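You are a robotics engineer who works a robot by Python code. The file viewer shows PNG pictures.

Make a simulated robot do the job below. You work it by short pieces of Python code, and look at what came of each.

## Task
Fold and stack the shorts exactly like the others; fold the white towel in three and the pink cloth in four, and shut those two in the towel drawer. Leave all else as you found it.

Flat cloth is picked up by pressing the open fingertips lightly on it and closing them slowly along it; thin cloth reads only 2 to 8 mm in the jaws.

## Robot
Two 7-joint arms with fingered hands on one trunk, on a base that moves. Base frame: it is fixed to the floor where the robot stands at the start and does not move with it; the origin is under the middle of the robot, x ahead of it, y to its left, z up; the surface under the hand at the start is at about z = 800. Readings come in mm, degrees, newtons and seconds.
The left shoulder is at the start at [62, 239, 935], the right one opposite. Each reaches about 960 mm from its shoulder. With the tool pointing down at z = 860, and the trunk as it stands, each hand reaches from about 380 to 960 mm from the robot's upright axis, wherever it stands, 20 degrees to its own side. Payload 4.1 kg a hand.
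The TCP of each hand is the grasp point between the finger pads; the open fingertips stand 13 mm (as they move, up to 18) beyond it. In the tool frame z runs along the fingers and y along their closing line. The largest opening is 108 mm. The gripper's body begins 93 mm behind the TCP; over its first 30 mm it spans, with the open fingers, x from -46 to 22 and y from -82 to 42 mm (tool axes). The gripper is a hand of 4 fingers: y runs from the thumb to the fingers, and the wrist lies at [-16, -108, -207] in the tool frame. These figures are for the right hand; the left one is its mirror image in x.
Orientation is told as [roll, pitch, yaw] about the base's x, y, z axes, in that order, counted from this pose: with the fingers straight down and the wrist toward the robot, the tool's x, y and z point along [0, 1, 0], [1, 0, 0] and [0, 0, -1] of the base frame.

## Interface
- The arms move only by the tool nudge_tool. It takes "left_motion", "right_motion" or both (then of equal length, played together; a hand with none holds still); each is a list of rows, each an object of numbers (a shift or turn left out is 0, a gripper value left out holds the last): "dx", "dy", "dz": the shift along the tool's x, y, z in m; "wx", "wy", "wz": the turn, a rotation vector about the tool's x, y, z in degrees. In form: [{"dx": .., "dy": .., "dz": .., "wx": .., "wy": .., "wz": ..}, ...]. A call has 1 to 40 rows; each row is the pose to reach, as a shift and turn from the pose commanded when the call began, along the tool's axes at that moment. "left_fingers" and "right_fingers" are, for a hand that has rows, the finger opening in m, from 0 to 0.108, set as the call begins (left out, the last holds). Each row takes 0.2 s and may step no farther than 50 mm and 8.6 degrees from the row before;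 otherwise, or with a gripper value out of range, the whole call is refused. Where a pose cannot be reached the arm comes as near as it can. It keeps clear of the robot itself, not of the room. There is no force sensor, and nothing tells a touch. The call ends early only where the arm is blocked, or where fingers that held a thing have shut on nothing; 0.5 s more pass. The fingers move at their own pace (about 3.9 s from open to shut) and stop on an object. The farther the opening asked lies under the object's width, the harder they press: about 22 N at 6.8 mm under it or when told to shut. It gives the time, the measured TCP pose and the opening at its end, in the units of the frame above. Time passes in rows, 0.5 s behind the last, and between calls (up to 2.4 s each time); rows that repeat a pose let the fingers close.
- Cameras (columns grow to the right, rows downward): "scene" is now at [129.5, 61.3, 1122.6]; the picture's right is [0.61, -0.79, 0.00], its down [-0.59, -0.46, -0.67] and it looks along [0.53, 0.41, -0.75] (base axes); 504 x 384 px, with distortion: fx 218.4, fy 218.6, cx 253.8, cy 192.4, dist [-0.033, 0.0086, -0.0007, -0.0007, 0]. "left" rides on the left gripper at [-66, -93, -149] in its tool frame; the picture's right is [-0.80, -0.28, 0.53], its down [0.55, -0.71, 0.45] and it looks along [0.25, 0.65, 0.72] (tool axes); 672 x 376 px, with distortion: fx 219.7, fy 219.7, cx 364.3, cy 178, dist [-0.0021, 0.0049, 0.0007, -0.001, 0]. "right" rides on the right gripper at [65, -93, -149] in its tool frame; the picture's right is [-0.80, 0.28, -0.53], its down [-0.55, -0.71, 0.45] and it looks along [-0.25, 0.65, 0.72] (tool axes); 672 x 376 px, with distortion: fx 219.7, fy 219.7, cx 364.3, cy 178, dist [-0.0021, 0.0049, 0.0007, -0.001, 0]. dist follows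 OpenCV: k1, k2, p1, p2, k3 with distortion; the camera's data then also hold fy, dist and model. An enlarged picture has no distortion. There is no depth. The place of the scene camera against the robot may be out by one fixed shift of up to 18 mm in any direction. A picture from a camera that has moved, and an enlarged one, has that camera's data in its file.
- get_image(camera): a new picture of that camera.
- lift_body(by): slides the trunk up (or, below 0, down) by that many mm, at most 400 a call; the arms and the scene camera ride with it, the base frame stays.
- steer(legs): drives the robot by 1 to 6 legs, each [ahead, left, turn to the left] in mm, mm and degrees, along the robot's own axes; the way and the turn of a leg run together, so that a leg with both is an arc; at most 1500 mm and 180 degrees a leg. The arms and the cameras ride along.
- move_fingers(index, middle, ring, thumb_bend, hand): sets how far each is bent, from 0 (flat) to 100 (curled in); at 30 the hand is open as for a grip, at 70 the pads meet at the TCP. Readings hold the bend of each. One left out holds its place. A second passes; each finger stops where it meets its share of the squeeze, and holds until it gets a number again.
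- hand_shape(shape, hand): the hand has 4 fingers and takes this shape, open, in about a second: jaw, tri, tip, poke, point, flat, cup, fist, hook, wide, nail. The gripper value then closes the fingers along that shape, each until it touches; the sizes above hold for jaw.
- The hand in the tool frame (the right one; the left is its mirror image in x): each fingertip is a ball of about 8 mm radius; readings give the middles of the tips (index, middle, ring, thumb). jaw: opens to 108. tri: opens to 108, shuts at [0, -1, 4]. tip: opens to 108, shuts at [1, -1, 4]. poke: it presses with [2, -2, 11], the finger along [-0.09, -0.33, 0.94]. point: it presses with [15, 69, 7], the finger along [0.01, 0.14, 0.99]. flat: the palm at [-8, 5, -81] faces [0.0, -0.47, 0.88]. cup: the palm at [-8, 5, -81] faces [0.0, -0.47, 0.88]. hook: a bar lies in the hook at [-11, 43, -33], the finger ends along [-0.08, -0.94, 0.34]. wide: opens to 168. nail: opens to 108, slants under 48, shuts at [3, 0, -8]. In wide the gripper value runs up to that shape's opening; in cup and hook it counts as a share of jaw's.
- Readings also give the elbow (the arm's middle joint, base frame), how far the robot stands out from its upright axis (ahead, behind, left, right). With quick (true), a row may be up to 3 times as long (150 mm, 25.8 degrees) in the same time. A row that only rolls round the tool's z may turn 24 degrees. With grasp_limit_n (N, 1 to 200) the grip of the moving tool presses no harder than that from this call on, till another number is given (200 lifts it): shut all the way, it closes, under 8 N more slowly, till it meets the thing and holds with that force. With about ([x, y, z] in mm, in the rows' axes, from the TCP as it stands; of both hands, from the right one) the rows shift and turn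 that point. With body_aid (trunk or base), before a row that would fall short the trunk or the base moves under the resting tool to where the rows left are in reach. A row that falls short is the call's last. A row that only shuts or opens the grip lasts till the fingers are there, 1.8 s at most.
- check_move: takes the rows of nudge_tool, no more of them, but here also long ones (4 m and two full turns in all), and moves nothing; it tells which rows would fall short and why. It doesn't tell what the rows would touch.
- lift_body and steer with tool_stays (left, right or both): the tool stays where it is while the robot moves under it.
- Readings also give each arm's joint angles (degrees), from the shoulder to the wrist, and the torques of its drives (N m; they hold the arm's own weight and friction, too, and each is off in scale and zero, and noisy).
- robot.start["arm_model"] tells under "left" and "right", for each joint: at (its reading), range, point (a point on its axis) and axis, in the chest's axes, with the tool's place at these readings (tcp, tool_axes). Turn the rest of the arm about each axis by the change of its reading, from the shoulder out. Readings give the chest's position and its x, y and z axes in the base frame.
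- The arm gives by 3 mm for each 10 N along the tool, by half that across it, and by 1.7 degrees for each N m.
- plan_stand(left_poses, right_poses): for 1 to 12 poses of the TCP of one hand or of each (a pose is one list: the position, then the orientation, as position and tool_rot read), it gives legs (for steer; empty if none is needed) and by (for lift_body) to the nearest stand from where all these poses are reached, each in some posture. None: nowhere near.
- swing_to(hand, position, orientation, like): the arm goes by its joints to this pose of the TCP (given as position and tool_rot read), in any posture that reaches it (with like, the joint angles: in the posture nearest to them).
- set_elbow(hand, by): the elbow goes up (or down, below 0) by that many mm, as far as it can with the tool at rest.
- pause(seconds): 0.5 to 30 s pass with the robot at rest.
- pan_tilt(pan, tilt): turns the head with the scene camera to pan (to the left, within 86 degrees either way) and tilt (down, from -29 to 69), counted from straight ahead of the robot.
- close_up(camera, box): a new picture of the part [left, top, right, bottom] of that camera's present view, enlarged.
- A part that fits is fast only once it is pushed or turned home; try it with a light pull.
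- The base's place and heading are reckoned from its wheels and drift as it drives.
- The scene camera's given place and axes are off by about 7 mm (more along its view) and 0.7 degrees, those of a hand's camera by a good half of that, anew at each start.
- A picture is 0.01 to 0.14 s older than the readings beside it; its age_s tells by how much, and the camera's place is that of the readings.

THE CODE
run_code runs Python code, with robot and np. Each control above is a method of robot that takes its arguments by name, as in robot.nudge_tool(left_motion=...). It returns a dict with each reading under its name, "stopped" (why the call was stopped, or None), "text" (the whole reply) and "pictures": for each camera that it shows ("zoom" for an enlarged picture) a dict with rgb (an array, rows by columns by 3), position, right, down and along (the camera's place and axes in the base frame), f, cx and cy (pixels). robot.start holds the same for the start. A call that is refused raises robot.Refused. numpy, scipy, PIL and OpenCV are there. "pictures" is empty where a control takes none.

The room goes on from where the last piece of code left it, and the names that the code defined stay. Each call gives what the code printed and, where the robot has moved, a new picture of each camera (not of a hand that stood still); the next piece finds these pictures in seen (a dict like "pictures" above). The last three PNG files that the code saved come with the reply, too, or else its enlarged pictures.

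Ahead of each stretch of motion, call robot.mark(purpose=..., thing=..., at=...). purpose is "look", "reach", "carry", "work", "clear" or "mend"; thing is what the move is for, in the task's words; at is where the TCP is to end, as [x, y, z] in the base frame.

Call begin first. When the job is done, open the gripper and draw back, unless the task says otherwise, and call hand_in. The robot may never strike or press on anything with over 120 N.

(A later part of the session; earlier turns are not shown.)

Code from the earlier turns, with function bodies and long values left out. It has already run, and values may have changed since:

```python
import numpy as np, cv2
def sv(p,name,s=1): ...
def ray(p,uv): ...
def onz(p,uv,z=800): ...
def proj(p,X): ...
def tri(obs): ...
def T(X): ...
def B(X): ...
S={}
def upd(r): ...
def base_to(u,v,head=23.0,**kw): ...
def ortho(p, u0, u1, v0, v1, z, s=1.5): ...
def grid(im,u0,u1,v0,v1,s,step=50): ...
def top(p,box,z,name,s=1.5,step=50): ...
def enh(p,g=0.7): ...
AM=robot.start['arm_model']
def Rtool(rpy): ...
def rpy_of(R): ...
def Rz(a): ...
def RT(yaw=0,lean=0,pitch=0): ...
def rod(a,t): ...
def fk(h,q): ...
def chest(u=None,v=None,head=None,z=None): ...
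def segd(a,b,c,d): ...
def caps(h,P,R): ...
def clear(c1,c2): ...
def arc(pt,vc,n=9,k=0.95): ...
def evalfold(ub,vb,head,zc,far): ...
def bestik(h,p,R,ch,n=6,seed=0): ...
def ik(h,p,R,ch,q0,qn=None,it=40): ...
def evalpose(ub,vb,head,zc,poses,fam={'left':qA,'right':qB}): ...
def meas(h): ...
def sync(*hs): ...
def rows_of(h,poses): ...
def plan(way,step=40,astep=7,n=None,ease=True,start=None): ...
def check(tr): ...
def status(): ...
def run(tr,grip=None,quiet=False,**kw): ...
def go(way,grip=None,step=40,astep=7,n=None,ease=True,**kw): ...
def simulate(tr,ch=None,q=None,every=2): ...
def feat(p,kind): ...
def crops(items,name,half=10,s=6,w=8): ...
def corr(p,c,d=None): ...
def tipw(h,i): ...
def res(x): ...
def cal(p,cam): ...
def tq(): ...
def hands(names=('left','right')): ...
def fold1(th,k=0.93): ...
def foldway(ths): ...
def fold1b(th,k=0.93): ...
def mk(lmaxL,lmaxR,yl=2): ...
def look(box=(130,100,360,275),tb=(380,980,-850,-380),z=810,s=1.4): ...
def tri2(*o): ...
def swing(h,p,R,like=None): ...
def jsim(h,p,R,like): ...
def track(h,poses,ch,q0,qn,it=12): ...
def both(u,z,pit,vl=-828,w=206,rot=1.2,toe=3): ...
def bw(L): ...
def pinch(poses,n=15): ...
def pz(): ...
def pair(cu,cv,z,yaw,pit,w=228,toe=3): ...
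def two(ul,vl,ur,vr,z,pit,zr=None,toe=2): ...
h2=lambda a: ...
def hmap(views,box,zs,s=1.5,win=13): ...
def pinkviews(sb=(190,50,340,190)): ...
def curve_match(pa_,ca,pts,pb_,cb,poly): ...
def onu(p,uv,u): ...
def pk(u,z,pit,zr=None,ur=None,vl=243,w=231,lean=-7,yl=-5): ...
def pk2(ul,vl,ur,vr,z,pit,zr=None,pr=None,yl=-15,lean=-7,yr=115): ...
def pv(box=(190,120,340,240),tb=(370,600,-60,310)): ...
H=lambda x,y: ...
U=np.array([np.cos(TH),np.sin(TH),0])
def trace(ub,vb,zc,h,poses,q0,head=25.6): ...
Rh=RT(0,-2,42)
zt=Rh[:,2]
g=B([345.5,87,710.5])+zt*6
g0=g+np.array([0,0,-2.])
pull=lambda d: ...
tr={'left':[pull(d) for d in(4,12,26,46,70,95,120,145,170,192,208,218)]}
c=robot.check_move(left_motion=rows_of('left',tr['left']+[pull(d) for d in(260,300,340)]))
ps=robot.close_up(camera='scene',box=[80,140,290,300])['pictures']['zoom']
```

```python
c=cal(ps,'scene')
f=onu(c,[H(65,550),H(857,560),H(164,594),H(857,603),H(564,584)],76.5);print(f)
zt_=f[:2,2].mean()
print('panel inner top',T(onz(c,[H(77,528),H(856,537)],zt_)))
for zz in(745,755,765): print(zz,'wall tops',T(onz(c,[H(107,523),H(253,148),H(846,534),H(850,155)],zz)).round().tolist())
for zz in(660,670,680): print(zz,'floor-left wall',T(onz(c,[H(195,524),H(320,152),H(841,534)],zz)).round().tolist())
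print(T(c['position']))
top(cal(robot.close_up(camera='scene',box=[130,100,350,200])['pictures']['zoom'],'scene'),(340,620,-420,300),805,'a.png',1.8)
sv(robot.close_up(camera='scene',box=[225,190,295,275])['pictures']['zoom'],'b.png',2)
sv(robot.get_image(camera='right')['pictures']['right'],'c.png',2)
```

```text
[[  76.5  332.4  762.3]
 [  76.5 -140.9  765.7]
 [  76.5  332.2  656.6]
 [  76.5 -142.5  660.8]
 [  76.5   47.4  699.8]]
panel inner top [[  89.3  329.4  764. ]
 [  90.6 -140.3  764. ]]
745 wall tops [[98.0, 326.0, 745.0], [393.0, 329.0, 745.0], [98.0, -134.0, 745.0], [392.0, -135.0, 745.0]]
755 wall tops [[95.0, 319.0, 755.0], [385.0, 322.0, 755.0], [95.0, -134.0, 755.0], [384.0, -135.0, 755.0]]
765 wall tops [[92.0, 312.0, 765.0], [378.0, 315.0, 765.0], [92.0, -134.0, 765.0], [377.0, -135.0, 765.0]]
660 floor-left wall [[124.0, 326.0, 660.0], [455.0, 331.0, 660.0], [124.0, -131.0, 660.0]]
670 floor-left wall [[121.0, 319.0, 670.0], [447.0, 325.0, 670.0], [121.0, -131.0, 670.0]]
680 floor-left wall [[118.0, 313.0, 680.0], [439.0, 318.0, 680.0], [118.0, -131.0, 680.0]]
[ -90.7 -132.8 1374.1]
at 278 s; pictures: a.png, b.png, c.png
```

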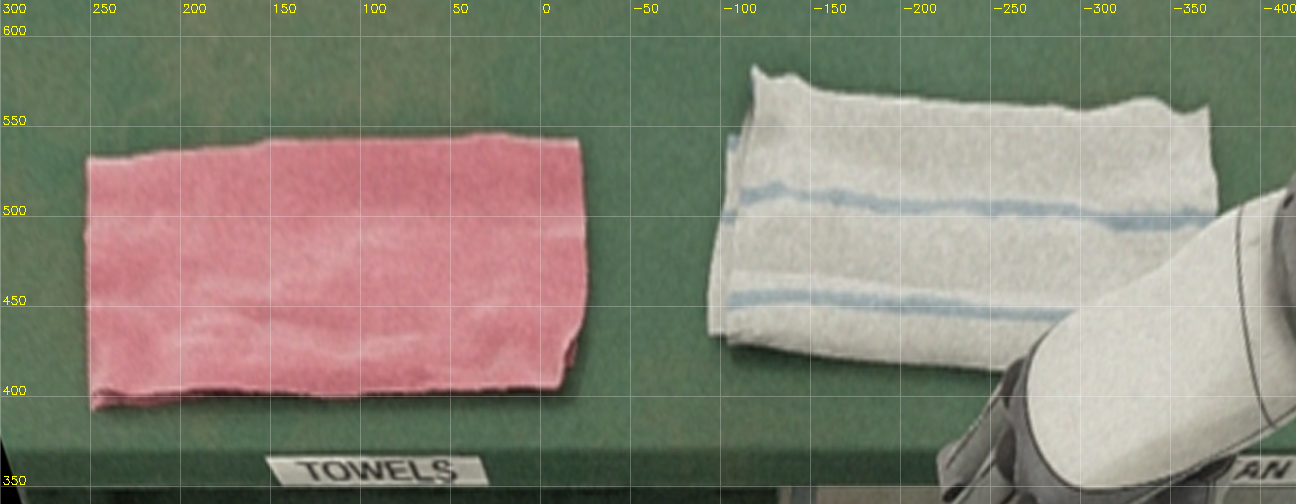

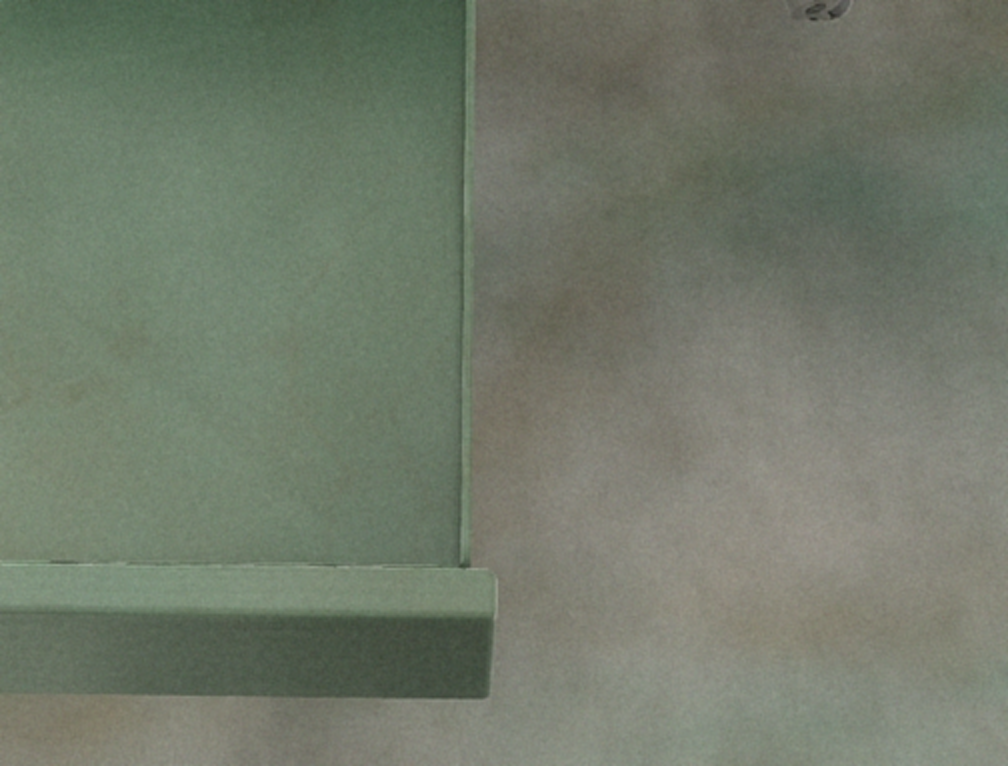

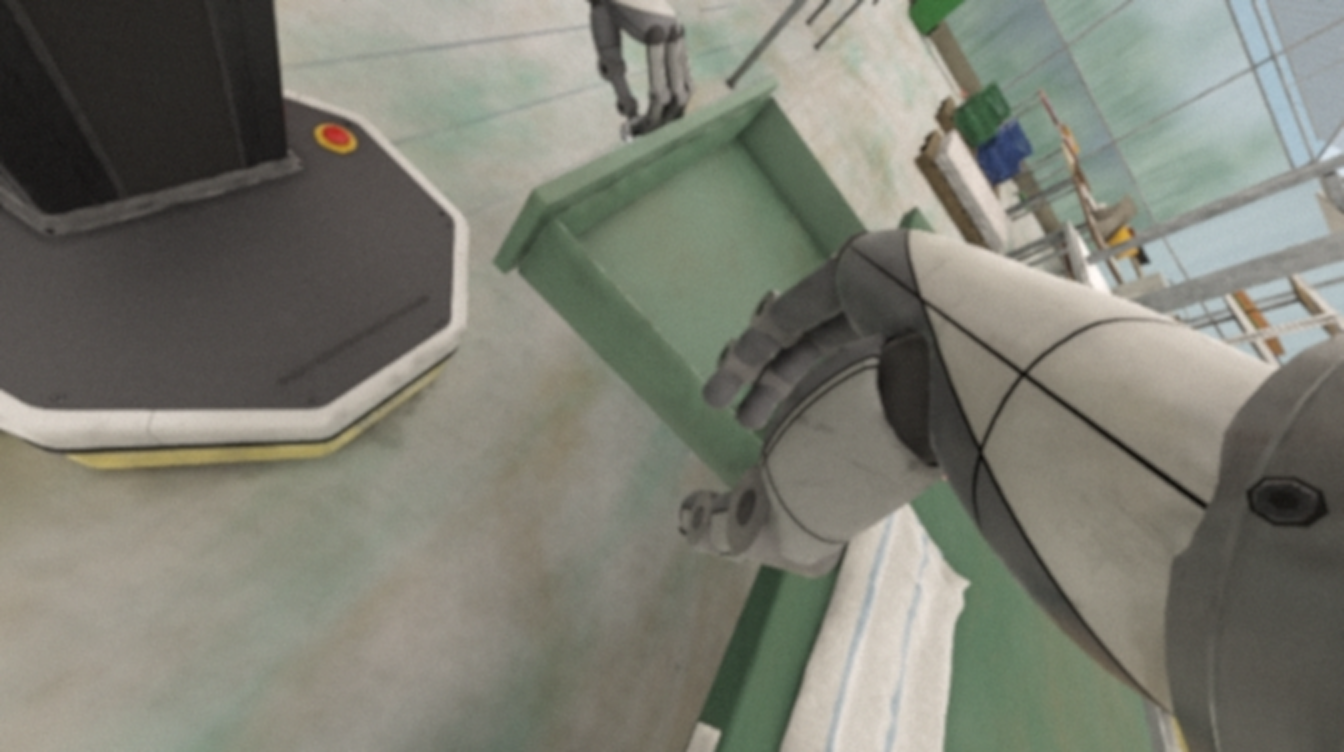

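```python
pr=robot.close_up(camera='right',box=[230,30,440,190])['pictures']['zoom'];sv(enh(pr,1),'a.png',2)
```

```text
at 278 s; pictures: a.png
```

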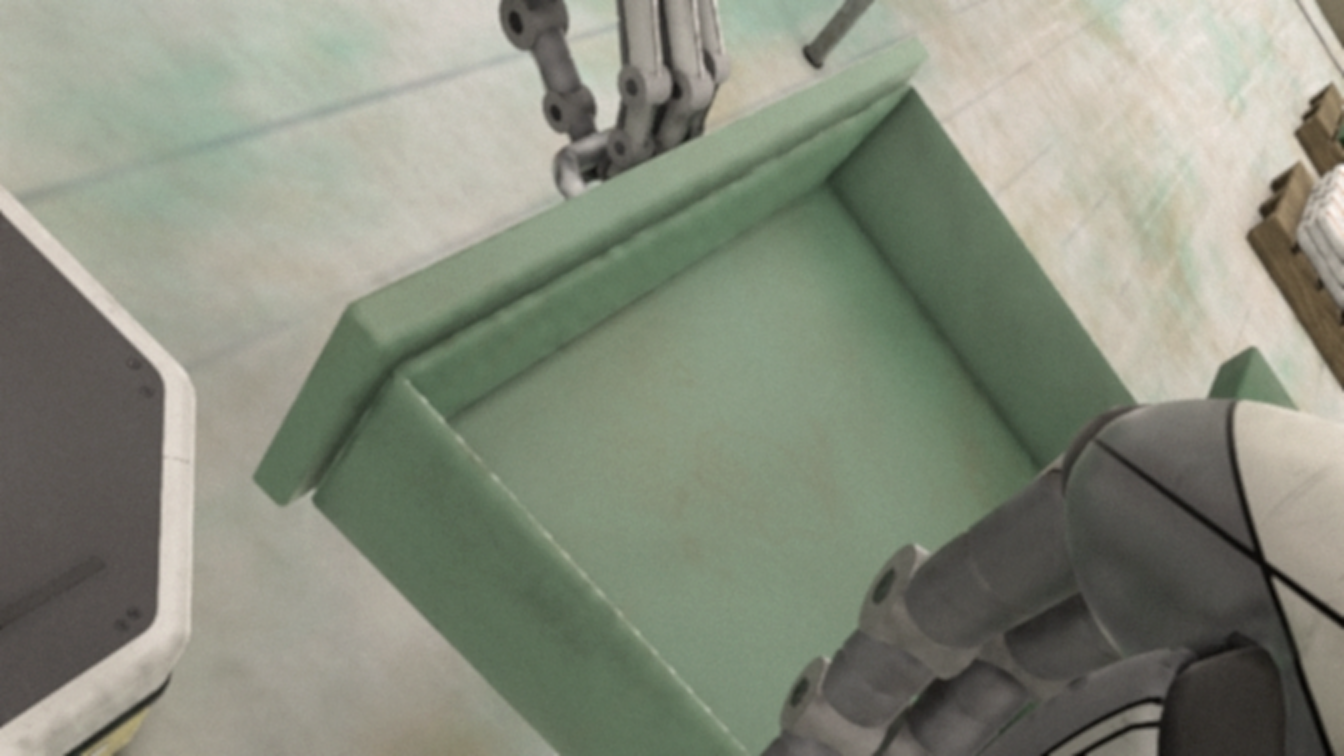

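```python
tri2((ps,'scene',H(857,560)),(pr,'right',H(350,305)))
tri2((ps,'scene',H(857,603)),(pr,'right',H(254,479)))
tri2((ps,'scene',H(65,550)),(pr,'right',H(915,35)))
tri2((ps,'scene',H(107,523)),(pr,'right',H(913,88)))
tri2((ps,'scene',H(846,534)),(pr,'right',H(402,374)))
cr=cal(pr,'right')
for zz in(660,665,670,675,680): print(zz,T(onz(cr,[H(830,183),H(1035,467),H(452,415)],zz)).round().tolist(),T(onz(c,[H(195,524),H(320,152)],zz)).round().tolist())
for zz in (750,755): print(T(onz(cr,[H(913,88),H(1135,402),H(402,374),H(745,752)],zz)).round().tolist())
```

```text
[  79.9 -139.9  759.2] [1.9 1.9]
[  80.2 -141.2  652.2] [2.2 2.2]
[ 79.  335.5 759.7] [1.9 1.9]
[100.5 328.7 743.1] [1.6 1.6]
[  99.9 -132.9  746.3] [2.6 2.6]
660 [[105.0, 332.0, 660.0], [346.0, 322.0, 660.0], [102.0, -54.0, 660.0]] [[124.0, 326.0, 660.0], [455.0, 331.0, 660.0]]
665 [[106.0, 322.0, 665.0], [344.0, 312.0, 665.0], [103.0, -59.0, 665.0]] [[123.0, 322.0, 665.0], [451.0, 328.0, 665.0]]
670 [[107.0, 313.0, 670.0], [342.0, 303.0, 670.0], [104.0, -63.0, 670.0]] [[121.0, 319.0, 670.0], [447.0, 325.0, 670.0]]
675 [[108.0, 303.0, 675.0], [340.0, 294.0, 675.0], [105.0, -67.0, 675.0]] [[120.0, 316.0, 675.0], [443.0, 321.0, 675.0]]
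680 [[109.0, 294.0, 680.0], [337.0, 284.0, 680.0], [106.0, -71.0, 680.0]] [[118.0, 313.0, 680.0], [439.0, 318.0, 680.0]]
[[104.0, 314.0, 750.0], [342.0, 313.0, 750.0], [103.0, -134.0, 750.0], [268.0, -135.0, 750.0]]
[[105.0, 302.0, 755.0], [339.0, 301.0, 755.0], [104.0, -138.0, 755.0], [266.0, -139.0, 755.0]]
at 278 s; pictures: none, as the robot has not moved
```

```python
pp=robot.close_up(camera='scene',box=[140,115,236,175])['pictures']['zoom'];top(cal(pp,'scene'),(370,570,-50,280),804,'a.png',3.2,25)
g1=pull(303)[0]
W=[(g1-zt*38,Rh),(B([30,95,800]),RT(-3,0,34)),(B([130,105,865]),RT(-22,0,22)),(B([330,113,880]),RT(-62,0,8)),(B([455,113,855]),RT(-88,0,1)),(B([468,113,826]),RT(-88,0,1))]
tr=plan({'left':W},step=45,astep=8);print(len(tr['left']));c_=check(tr)
```

```text
17
check: left hand would fall short: row 5, 6, 7, 8, 9, 10 (row 5: joint 4 at its end (1 is at the shoulder); short by 28.0 mm and 5.0 degrees; another posture of the arm reaches the last pose; with body_aid the robot looks for a place from which the rows are in reach)
left fingertips at the last pose, as now bent (base frame): [[372.0, 290.0, 823.0], [387.0, 299.0, 822.0], [405.0, 304.0, 827.0], [370.0, 307.0, 824.0]]
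at 278 s; pictures: scene, a.png
```

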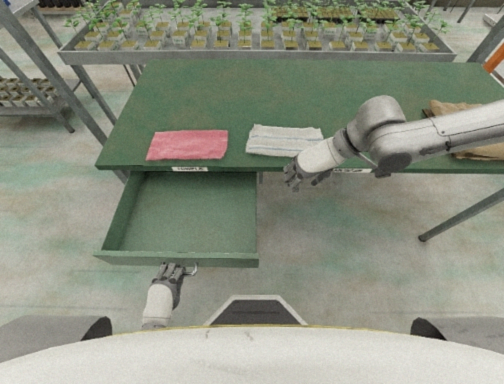

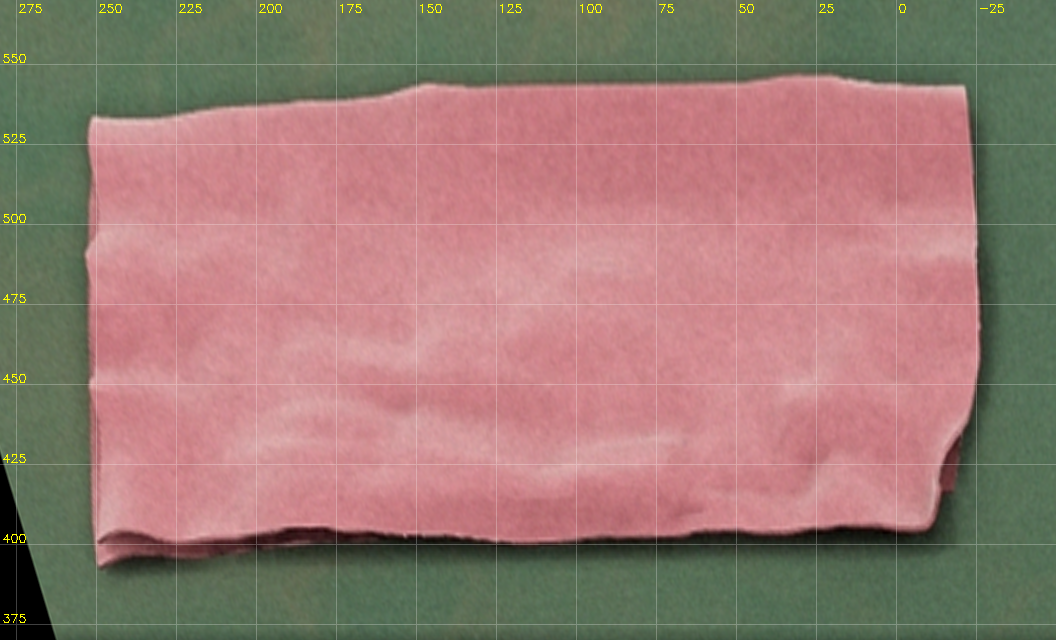

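```python
Rk=RT(-89,0,1)
W=[(g1-zt*38,Rh),(B([32,105,792]),RT(-4,0,50)),(B([110,130,828]),RT(-18,0,46)),(B([230,132,862]),RT(-42,0,30)),(B([370,120,878]),RT(-70,0,11)),(B([458,114,858]),Rk),(B([469,114,828]),Rk)]
tr=plan({'left':W},step=45,astep=8);print(len(tr['left']));c_=check(tr)
ch=chest();q=np.array(S['left_joint angles'])
for p,R in tr['left']:
    q,e,P=ik('left',p,R,ch,q,it=30);print(T(p).round(),round(e,1),q.round(),T(P[3]).round(),T(P[5]).round())
```

```text
17
check: left hand would fall short: row 10, 11, 12, 13, 14, 15, 16, 17 (row 10: joint 3, 7 at its end (1 is at the shoulder); short by 34.0 mm and 8.0 degrees; another posture of the arm reaches the last pose; with body_aid the robot looks for a place from which the rows are in reach)
left fingertips at the last pose, as now bent (base frame): [[372.0, 292.0, 825.0], [387.0, 300.0, 824.0], [406.0, 305.0, 829.0], [370.0, 309.0, 826.0]]
[ 26.  87. 721.] 0.0 [-23.  55. -69. 114. -95. -69. 125.] [-272.  391.  961.] [-192.  111.  801.]
[ 24.  93. 763.] 0.0 [-23.  59. -69. 119. -98. -71. 124.] [-269.  407.  982.] [-198.  121.  829.]
[ 37. 109. 798.] 0.0 [ -22.   65.  -69.  123. -100.  -71.  126.] [-251.  431. 1013.] [-188.  148.  850.]
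[ 77. 123. 817.] 0.0 [-16.  74. -67. 127. -96. -64. 130.] [-208.  459. 1057.] [-140.  189.  877.]
[119. 131. 831.] 0.0 [ -9.  81. -65. 128. -92. -54. 136.] [-171.  475. 1097.] [-86. 221. 901.]
[152. 134. 842.] 0.0 [ -3.  87. -63. 128. -89. -43. 141.] [-143.  482. 1133.] [-36. 243. 930.]
[185. 134. 852.] 0.0 [  5.  90. -60. 126. -89. -30. 148.] [-120.  483. 1159.] [ 17. 259. 956.]
[217. 133. 860.] 0.0 [ 21.  92. -66. 123. -97. -19. 164.] [ -86.  481. 1183.] [ 72. 272. 979.]
[250. 131. 865.] 37.6 [  71.   90. -115.  118. -106.  -21.  170.] [  -3.  456. 1248.] [ 127.  278. 1000.]
[283. 128. 870.] 90.3 [ 103.   75. -145.  111. -103.  -32.  170.] [  91.  388. 1323.] [ 199.  257. 1038.]
[315. 125. 875.] 169.8 [ 111.   66. -145.  107. -108.  -34.  170.] [ 127.  337. 1361.] [ 258.  216. 1081.]
[348. 122. 877.] 239.7 [ 117.   57. -145.  103. -111.  -37.  170.] [ 153.  282. 1392.] [ 300.  171. 1116.]
[381. 119. 878.] 293.6 [ 120.   50. -145.   98. -114.  -41.  170.] [ 171.  231. 1409.] [ 334.  130. 1137.]
[418. 116. 873.] 328.9 [ 121.   42. -145.   92. -118.  -45.  170.] [ 188.  186. 1409.] [ 368.   99. 1143.]
[449. 114. 863.] 354.4 [ 120.   36. -145.   85. -122.  -49.  170.] [ 203.  149. 1398.] [ 399.   73. 1141.]
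[464. 114. 846.] 356.7 [ 117.   33. -145.   80. -123.  -50.  170.] [ 215.  136. 1379.] [ 418.   67. 1124.]
[469. 114. 828.] 349.2 [ 114.   32. -145.   77. -123.  -50.  170.] [ 224.  135. 1360.] [ 427.   71. 1104.]
at 278 s; pictures: scene
```

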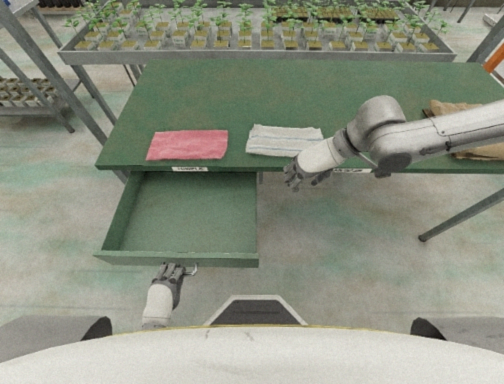

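```python
W=[(g1-zt*38,Rh),(B([32,100,792]),RT(0,0,49)),(B([130,112,826]),RT(0,0,41)),(B([260,118,848]),RT(-4,0,21)),(B([370,118,868]),RT(-25,0,4)),(B([440,115,866]),RT(-60,0,0)),(B([464,114,850]),Rk),(B([469,114,828]),Rk)]
tr=plan({'left':W},step=45,astep=8);print(len(tr['left']));c_=check(tr)
ch=chest();q=np.array(S['left_joint angles'])
for p,R in tr['left']:
    q,e,P=ik('left',p,R,ch,q,it=30);print(T(p).round(),round(e,1),q.round(),T(P[3]).round(),T(P[5]).round())
```

```text
23
check: every row is in reach
left fingertips at the last pose, as now bent (base frame): [[372.0, 292.0, 825.0], [387.0, 300.0, 824.0], [406.0, 305.0, 829.0], [370.0, 309.0, 826.0]]
[ 27.  87. 719.] 0.0 [-23.  55. -69. 114. -95. -69. 125.] [-271.  390.  960.] [-191.  111.  800.]
[ 23.  91. 757.] 0.0 [-24.  57. -69. 119. -97. -71. 122.] [-275.  399.  974.] [-199.  111.  827.]
[ 33. 101. 793.] 0.0 [-24.  59. -68. 123. -99. -74. 120.] [-272.  408.  986.] [-194.  117.  848.]
[ 61. 107. 810.] 0.0 [-22.  62. -66. 128. -91. -71. 116.] [-256.  419.  994.] [-162.  123.  877.]
[107. 110. 821.] 0.0 [-17.  62. -63. 132. -80. -68. 109.] [-230.  424.  990.] [-113.  127.  900.]
[148. 113. 830.] 0.0 [-12.  63. -61. 136. -66. -66. 102.] [-198.  429.  989.] [-64. 132. 926.]
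[190. 116. 837.] 0.0 [ -4.  65. -60. 139. -49. -65.  95.] [-155.  436.  995.] [-11. 138. 955.]
[230. 117. 843.] 0.0 [  5.  67. -60. 140. -32. -66.  89.] [-106.  441. 1009.] [ 44. 143. 982.]
[266. 118. 849.] 0.0 [ 15.  69. -60. 139. -16. -65.  85.] [ -63.  444. 1032.] [  96.  149. 1006.]
[300. 119. 856.] 0.0 [ 23.  72. -61. 136.  -2. -58.  80.] [ -30.  448. 1064.] [ 145.  162. 1026.]
[331. 119. 863.] 0.0 [ 32.  73. -63. 133.  12. -52.  72.] [   1.  447. 1093.] [ 195.  173. 1045.]
[358. 118. 867.] 0.0 [ 41.  74. -66. 128.  27. -48.  62.] [  28.  440. 1118.] [ 241.  181. 1060.]
[378. 118. 868.] 0.0 [ 48.  74. -69. 123.  39. -43.  51.] [  49.  433. 1135.] [ 279.  189. 1068.]
[396. 117. 868.] 0.0 [ 53.  73. -72. 119.  50. -38.  39.] [  65.  426. 1148.] [ 308.  198. 1069.]
[411. 116. 867.] 0.0 [ 58.  72. -75. 115.  62. -35.  24.] [  81.  417. 1160.] [ 336.  205. 1070.]
[425. 116. 867.] 0.0 [ 61.  70. -75. 110.  76. -35.   7.] [  97.  407. 1166.] [ 363.  211. 1072.]
[436. 115. 866.] 0.0 [ 62.  68. -73. 105.  89. -39. -10.] [ 110.  397. 1163.] [ 388.  215. 1073.]
[444. 115. 866.] 0.0 [ 62.  65. -70.  99.  98. -44. -25.] [ 121.  387. 1155.] [ 410.  219. 1072.]
[450. 115. 864.] 0.0 [ 61.  62. -66.  94. 105. -50. -37.] [ 131.  377. 1145.] [ 429.  223. 1070.]
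[455. 114. 860.] 0.0 [ 61.  59. -63.  88. 109. -56. -48.] [ 141.  365. 1134.] [ 448.  226. 1066.]
[460. 114. 854.] 0.0 [ 61.  56. -61.  82. 112. -63. -58.] [ 153.  350. 1123.] [ 467.  226. 1060.]
[466. 114. 844.] 0.0 [ 60.  53. -59.  78. 112. -66. -63.] [ 161.  337. 1113.] [ 480.  226. 1049.]
[469. 114. 828.] 0.0 [ 59.  51. -58.  75. 111. -66. -65.] [ 163.  330. 1101.] [ 483.  226. 1033.]
at 278 s; pictures: scene
```

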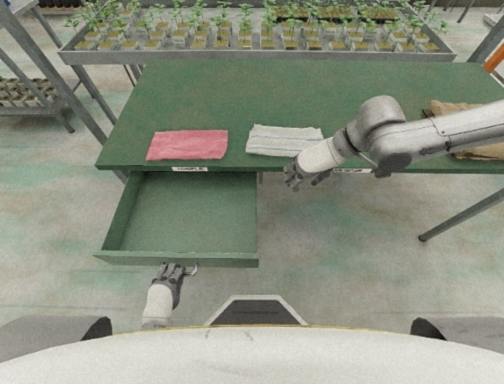

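```python
robot.mark(purpose='clear',thing='towel drawer handle',at=[float(a) for a in W[0][0]])
run({'left':[(g1,Rh)]*3+[(g1-zt*4,Rh),(g1-zt*16,Rh),(g1-zt*38,Rh)]},{'left':24},quiet=True)
robot.mark(purpose='reach',thing='pink cloth',at=[float(a) for a in B([469,114,812])])
go({'left':W[1:]},{'left':54},step=45,astep=8)
pp=robot.close_up(camera='scene',box=[140,105,236,175])['pictures']['zoom'];sv(pp,'a.png',2)
print(S['left_fingertips'])
```

```text
left T [469.2 114.7 827.5] err [ 0.2  0.7 -0.5] ang 0.4 grip 51.3 q [ 63.  54. -66.  77. 116. -62. -66.] elb [ 165.  337. 1125.]
right T [ 247.7 -263.7  885.6] err [ 0.5  0.5 -0.1] ang 0.1 grip 35.7 q [  83.   70. -102.  138.   76.  -28.  -17.] elb [ 132. -653. 1249.]
[[-8.8, 33.6, 3.7], [9.8, 34.2, 3.6], [28.0, 35.2, -0.5], [2.4, -35.6, 3.8]]
at 284 s; pictures: scene, left, a.png
```

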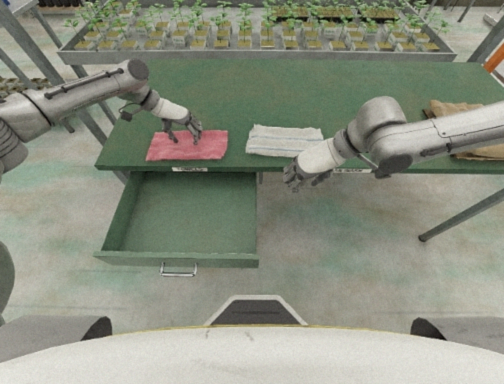

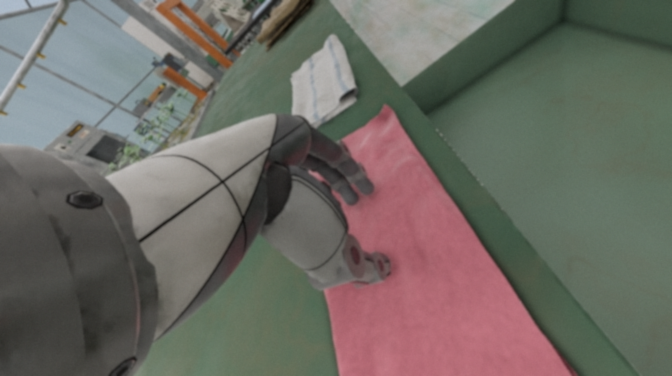

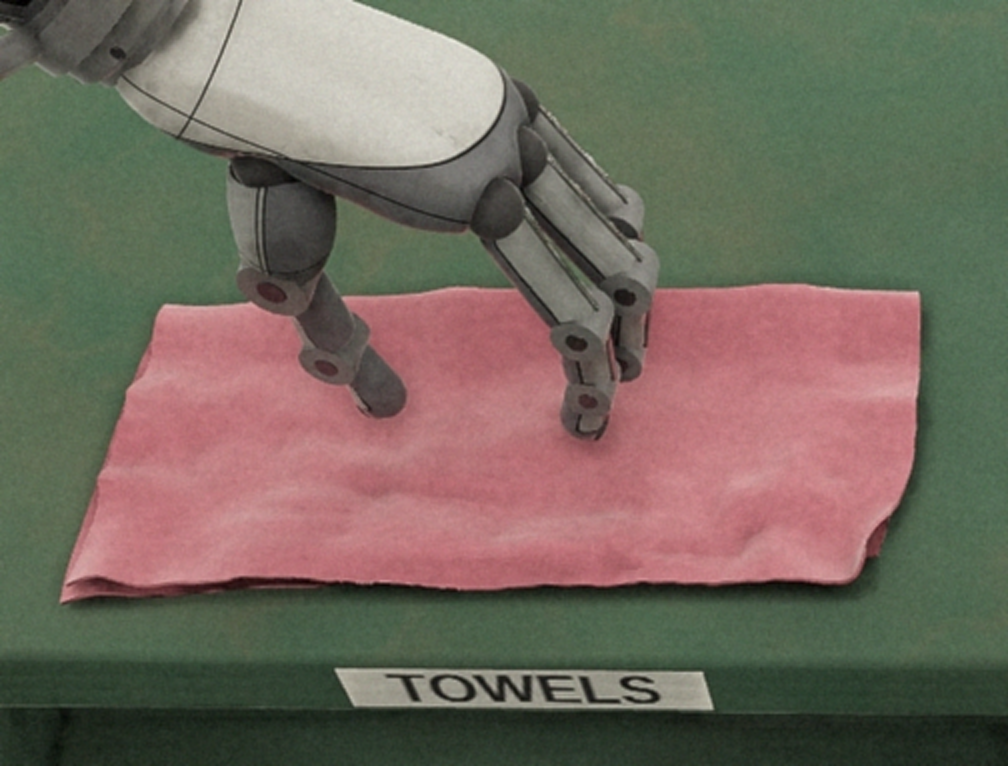

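```python
c=cal(pp,'scene');p,R=meas('left')
print('seen',T(onz(c,[H(586,417),H(382,395)],823.7)),'told',T(p+np.array(S['left_fingertips'])@R.T)[[0,3]])
print(T(onz(c,[H(160,307),H(104,470),H(62,602),H(919,293),H(915,440),H(880,556)],804)).round(1))
```

```text
seen [[459.   81.5 823.7]
 [468.5 152.3 823.7]] told [[461.1  80.9 824.5]
 [470.9 150.3 822.9]]
[[531.5 252.1 804. ]
 [451.7 250.7 804. ]
 [393.  248.5 804. ]
 [541.7 -21.9 804. ]
 [468.9 -26.4 804. ]
 [416.  -19.  804. ]]
at 284 s; pictures: none, as the robot has not moved
```

```python
gp=B([470,112,811.3])
robot.mark(purpose='work',thing='pink cloth',at=[float(a) for a in gp])
run({'left':[(B([470,112.5,819]),Rk),(B([470,112,813]),Rk),(gp,Rk)]},{'left':56},quiet=True)
pinch({'left':(gp,Rk)},12)
pp=robot.close_up(camera='scene',box=[140,105,236,175])['pictures']['zoom'];sv(pp,'a.png',2)
pl=robot.close_up(camera='left',box=[250,80,560,376])['pictures']['zoom'];sv(enh(pl,.9),'b.png',1.6)
print(S['left_fingertips'])
```

```text
left T [471.1 112.1 814.1] err [1.1 0.1 2.8] ang 0.5 grip 0.0 q [ 62.  52. -66.  75. 116. -61. -67.] elb [ 168.  331. 1116.]
right T [ 247.5 -264.   885.7] err [0.4 0.3 0. ] ang 0.1 grip 35.7 q [  83.   70. -102.  138.   76.  -28.  -17.] elb [ 132. -653. 1249.]
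[[-8.8, -1.3, 3.4], [8.3, 0.3, 3.8], [27.7, -0.3, 2.0], [0.7, -13.8, 4.0]]
at 291 s; pictures: scene, left, a.png, b.png
```

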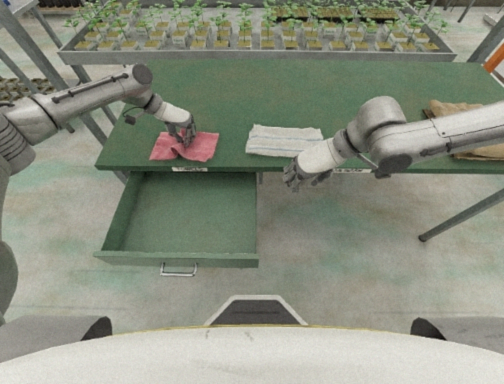

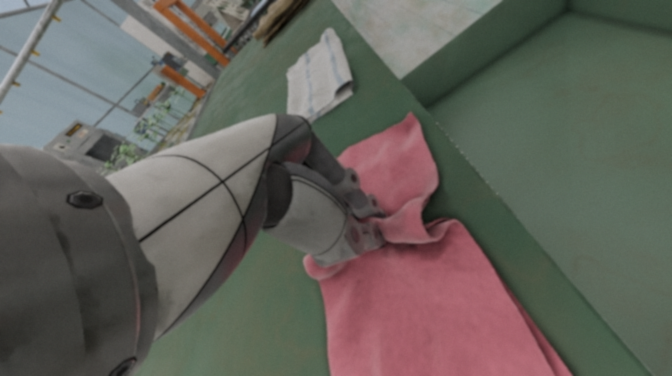

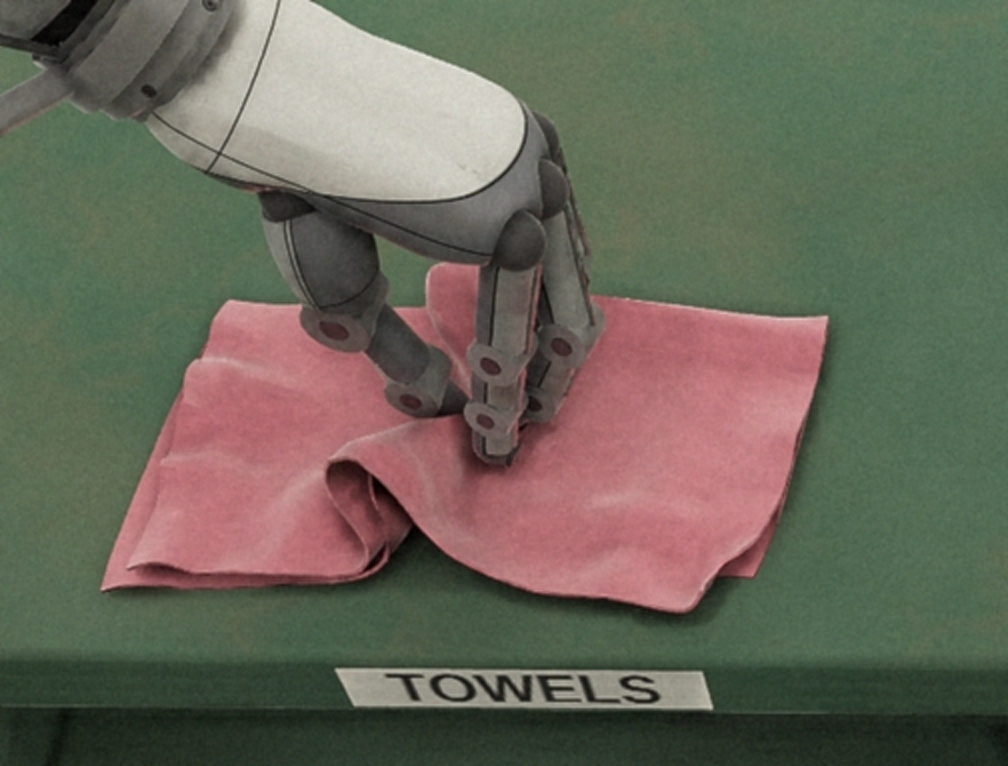

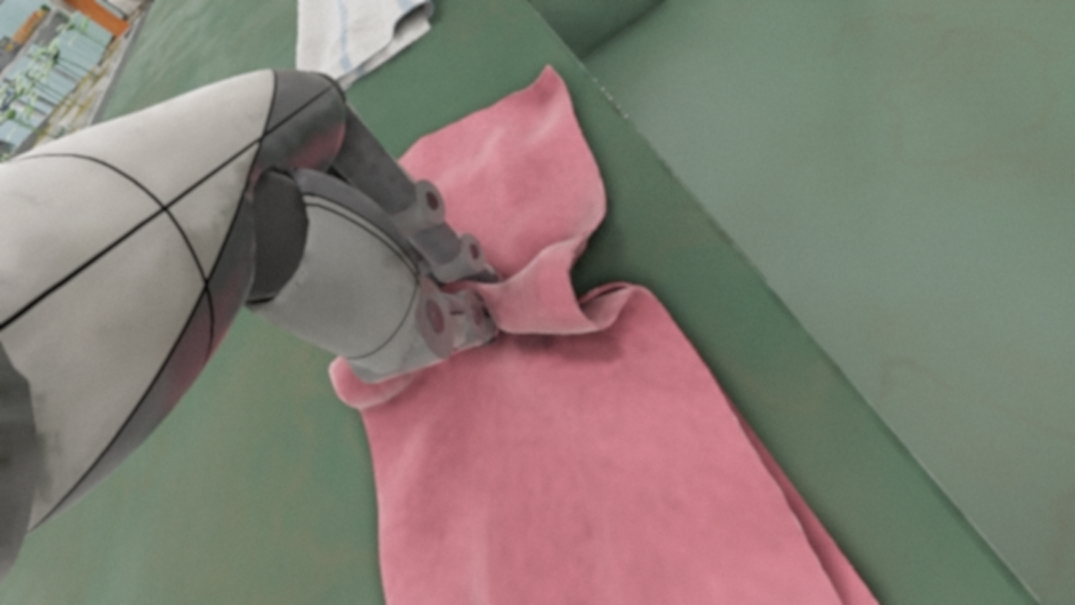

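```python
robot.mark(purpose='work',thing='pink cloth',at=[float(a) for a in B([462,114,962])])
go({'left':[(B([470,112,860]),Rk),(B([462,114,962]),Rk)]},step=25)
pp=robot.close_up(camera='scene',box=[115,75,245,180])['pictures']['zoom'];sv(pp,'a.png',2)
pl=robot.close_up(camera='left',box=[250,120,560,376])['pictures']['zoom'];sv(enh(pl,.9),'b.png',1.6)
sv(robot.get_image(camera='right')['pictures']['right'],'c.png',1.5)
```

```text
left T [462.7 114.7 962. ] err [0.7 0.7 0. ] ang 0.4 grip 0.0 q [ 72.  61. -63.  85. 120. -69. -57.] elb [ 155.  360. 1193.]
right T [ 247.9 -263.6  885.6] err [ 0.7  0.6 -0.1] ang 0.1 grip 35.7 q [  83.   70. -102.  138.   76.  -28.  -17.] elb [ 132. -653. 1249.]
at 294 s; pictures: scene, left, a.png, b.png, c.png
```

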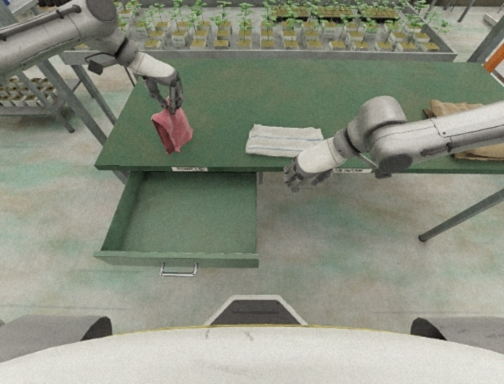

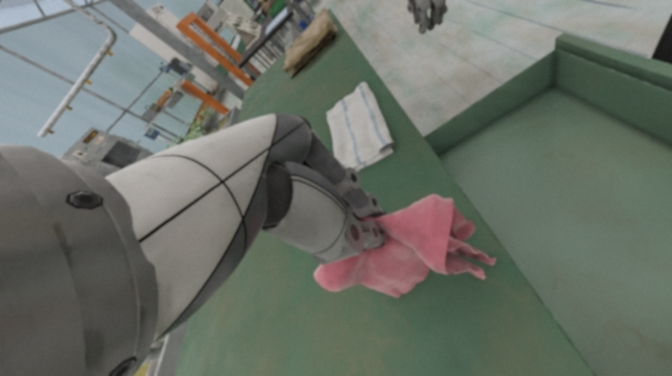

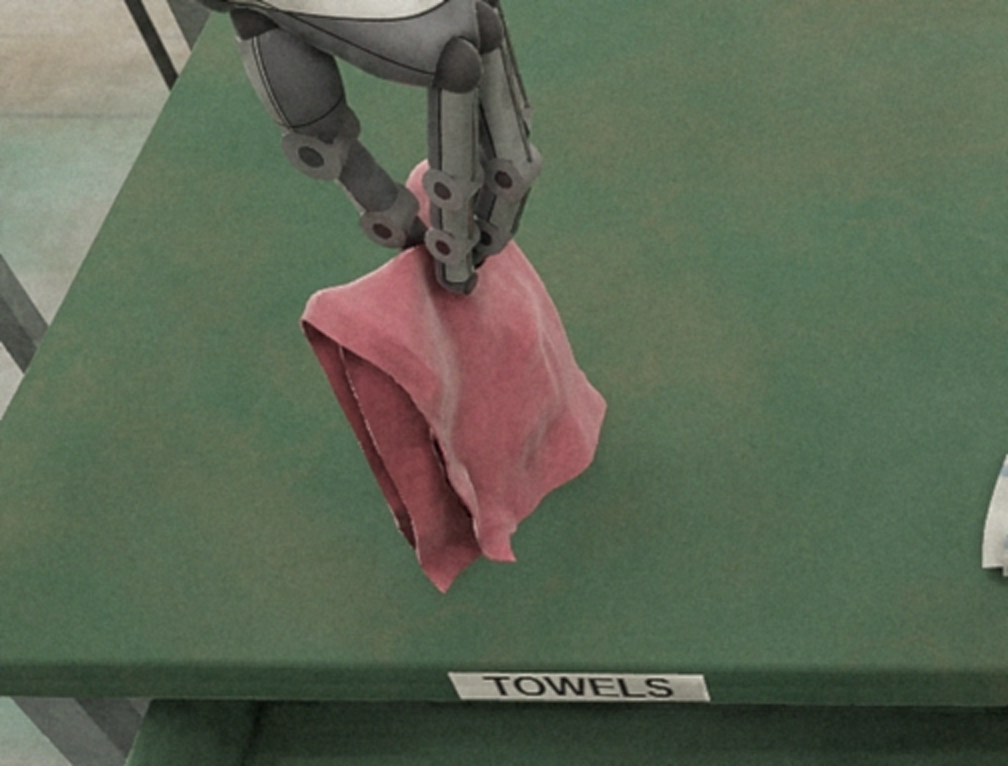

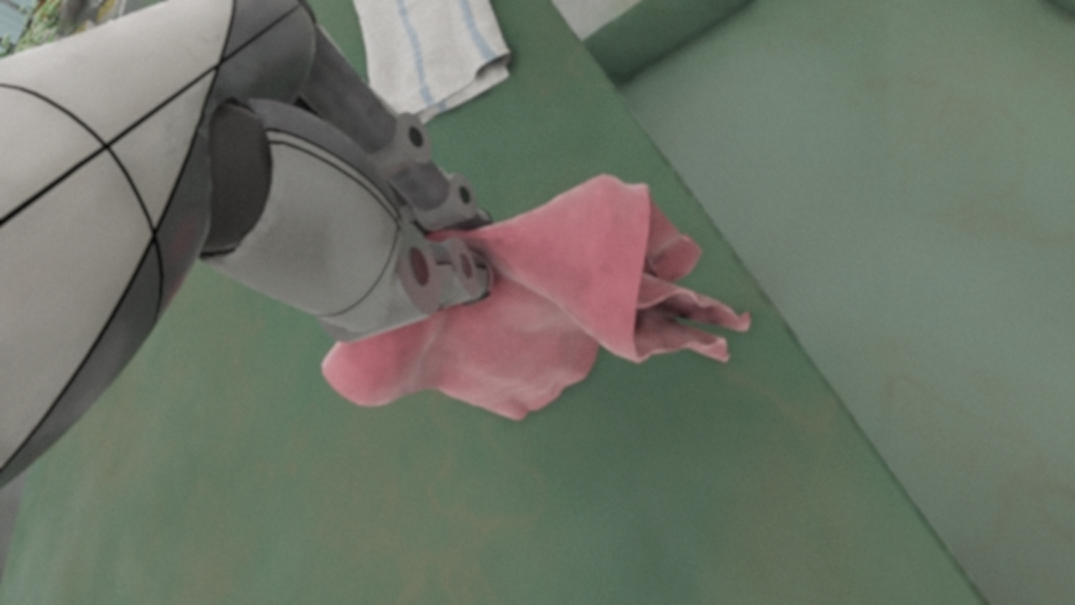

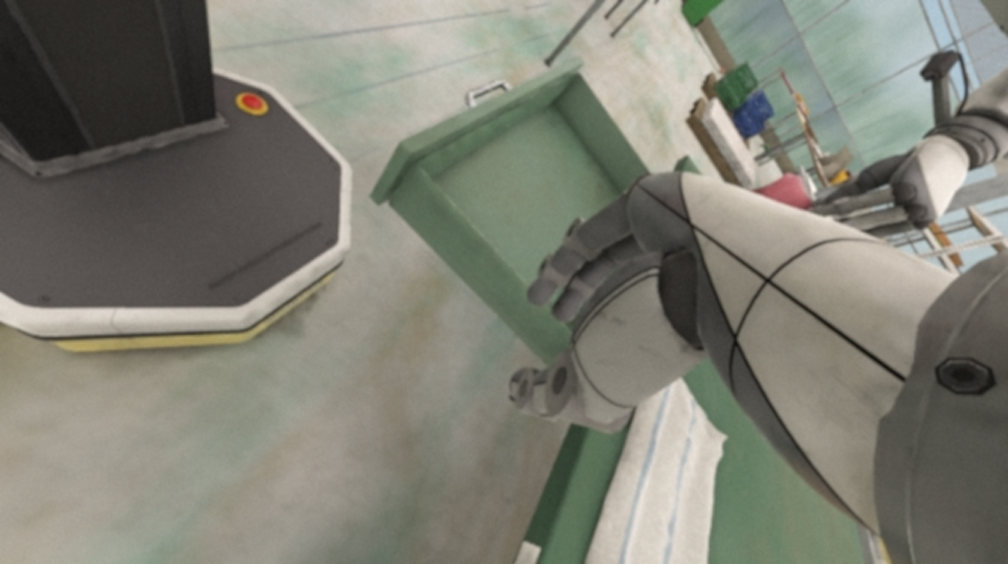

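```python
K=lambda x,y:(x/1.6,y/1.6)
for a,b in[((445,592),(748,328)),((445,592),(727,360)),((515,560),(748,328)),((515,560),(690,275)),((303,322),(637,358)),((303,322),(648,187))]:
    tri2((pp,'scene',H(*a)),(pl,'left',K(*b)))
yw=-90
Wp=[(B([330,200,950]),RT(yw,0,0)),(B([255,280,880]),RT(yw,0,0)),(B([245,300,815]),RT(yw,0,-2)),(B([245,285,785]),RT(yw,0,-10)),(B([245,235,738]),RT(yw,0,-26)),(B([245,195,708]),RT(yw,0,-38)),(B([245,172,694]),RT(yw,0,-44))]
tr=plan({'left':Wp},step=30,astep=6);print(len(tr['left']));c_=check(tr)
ch=chest();q=np.array(S['left_joint angles'])
for p,R in tr['left'][::2]:
    q,e,P=ik('left',p,R,ch,q,it=30);print(T(p).round(),round(e,1),q.round(),T(P[3]).round(),T(P[5]).round())
print(AM['left']['range'])
```

```text
[394.2 152.  828.3] [0.1 0.1]
[409.1 158.9 813. ] [1.8 1.8]
[404.2 137.2 825.8] [17.2 17.2]
[404.5 121.  836.8] [2.4 2.4]
[423.5 173.9 956.3] [0. 0.]
[393.7 150.8 984.9] [4.8 4.8]
21
check: every row is in reach
left fingertips at the last pose, as now bent (base frame): [[138.0, 260.0, 691.0], [153.0, 267.0, 689.0], [172.0, 274.0, 693.0], [142.0, 272.0, 700.0]]
[448. 121. 962.] 0.0 [ 70.  63. -61.  87. 120. -69. -57.] [ 147.  367. 1189.] [ 462.  233. 1167.]
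[396. 153. 959.] 0.0 [ 65.  71. -59.  98. 120. -67. -56.] [ 101.  407. 1195.] [ 411.  263. 1165.]
[350. 185. 954.] 0.0 [ 60.  79. -57. 106. 122. -66. -58.] [  56.  435. 1204.] [ 366.  294. 1160.]
[309. 218. 942.] 0.0 [ 54.  86. -55. 111. 124. -64. -62.] [  13.  454. 1215.] [ 325.  327. 1149.]
[271. 258. 910.] 0.0 [ 46.  91. -54. 112. 127. -61. -70.] [ -23.  466. 1221.] [ 288.  366. 1117.]
[252. 286. 867.] 0.0 [ 40.  91. -55. 110. 126. -59. -76.] [ -37.  470. 1212.] [ 268.  393. 1075.]
[245. 300. 811.] 0.0 [ 36.  88. -57. 108. 120. -55. -78.] [ -33.  470. 1185.] [ 261.  397. 1023.]
[245. 273. 771.] 0.0 [ 37.  83. -62. 116.  95. -53. -56.] [ -13.  463. 1154.] [261. 326. 998.]
[245. 235. 738.] 0.0 [ 37.  74. -66. 120.  72. -61. -36.] [  18.  443. 1106.] [261. 241. 971.]
[245. 196. 709.] 0.0 [ 40.  63. -73. 119.  57. -73. -23.] [  58.  406. 1055.] [261. 156. 939.]
[245. 172. 694.] 0.0 [ 42.  56. -77. 117.  52. -79. -17.] [  83.  376. 1031.] [261. 106. 918.]
[[-66.0, 170.0], [-23.0, 147.0], [-147.0, 147.0], [2.0, 144.0], [-164.0, 164.0], [-115.0, 115.0], [-172.0, 172.0]]
at 294 s; pictures: scene
```

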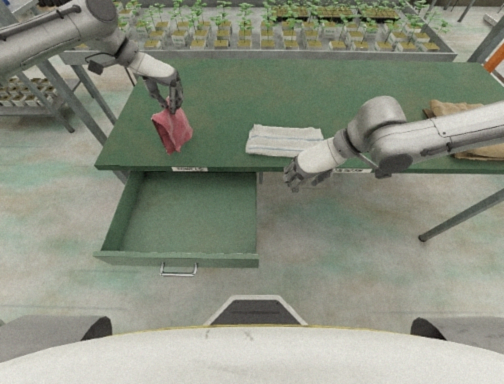

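```python
Wp=[(B([340,190,958]),RT(yw,0,0)),(B([262,262,905]),RT(yw,0,0)),(B([250,281,830]),RT(yw,0,-2)),(B([250,276,795]),RT(yw,0,-8)),(B([250,245,762]),RT(yw,0,-20)),(B([250,208,728]),RT(yw,0,-33))]
robot.mark(purpose='carry',thing='pink cloth',at=[float(a) for a in B([250,172,694])])
go({'left':Wp},step=28,astep=6)
def dv(box=(95,160,215,260),tb=(100,400,80,340),z=666,s=3):
    global pp,pl
    pp=robot.close_up(camera='scene',box=list(box))['pictures']['zoom'];sv(enh(pp,.85),'a.png',2)
    pl=robot.close_up(camera='left',box=[250,120,560,376])['pictures']['zoom'];sv(enh(pl,.9),'b.png',1.6)
    top(cal(pp,'scene'),tb,z,'c.png',s)
dv()
```

```text
left T [250.5 208.1 728.1] err [0.5 0.1 0.1] ang 0.4 grip 0.0 q [ 50.  70. -84. 121.  63. -60. -22.] elb [  68.  421. 1121.]
right T [ 247.7 -263.5  885.6] err [ 0.5  0.8 -0.1] ang 0.1 grip 35.7 q [  83.   70. -102.  138.   76.  -28.  -18.] elb [ 132. -653. 1249.]
at 299 s; pictures: scene, left, a.png, b.png, c.png
```

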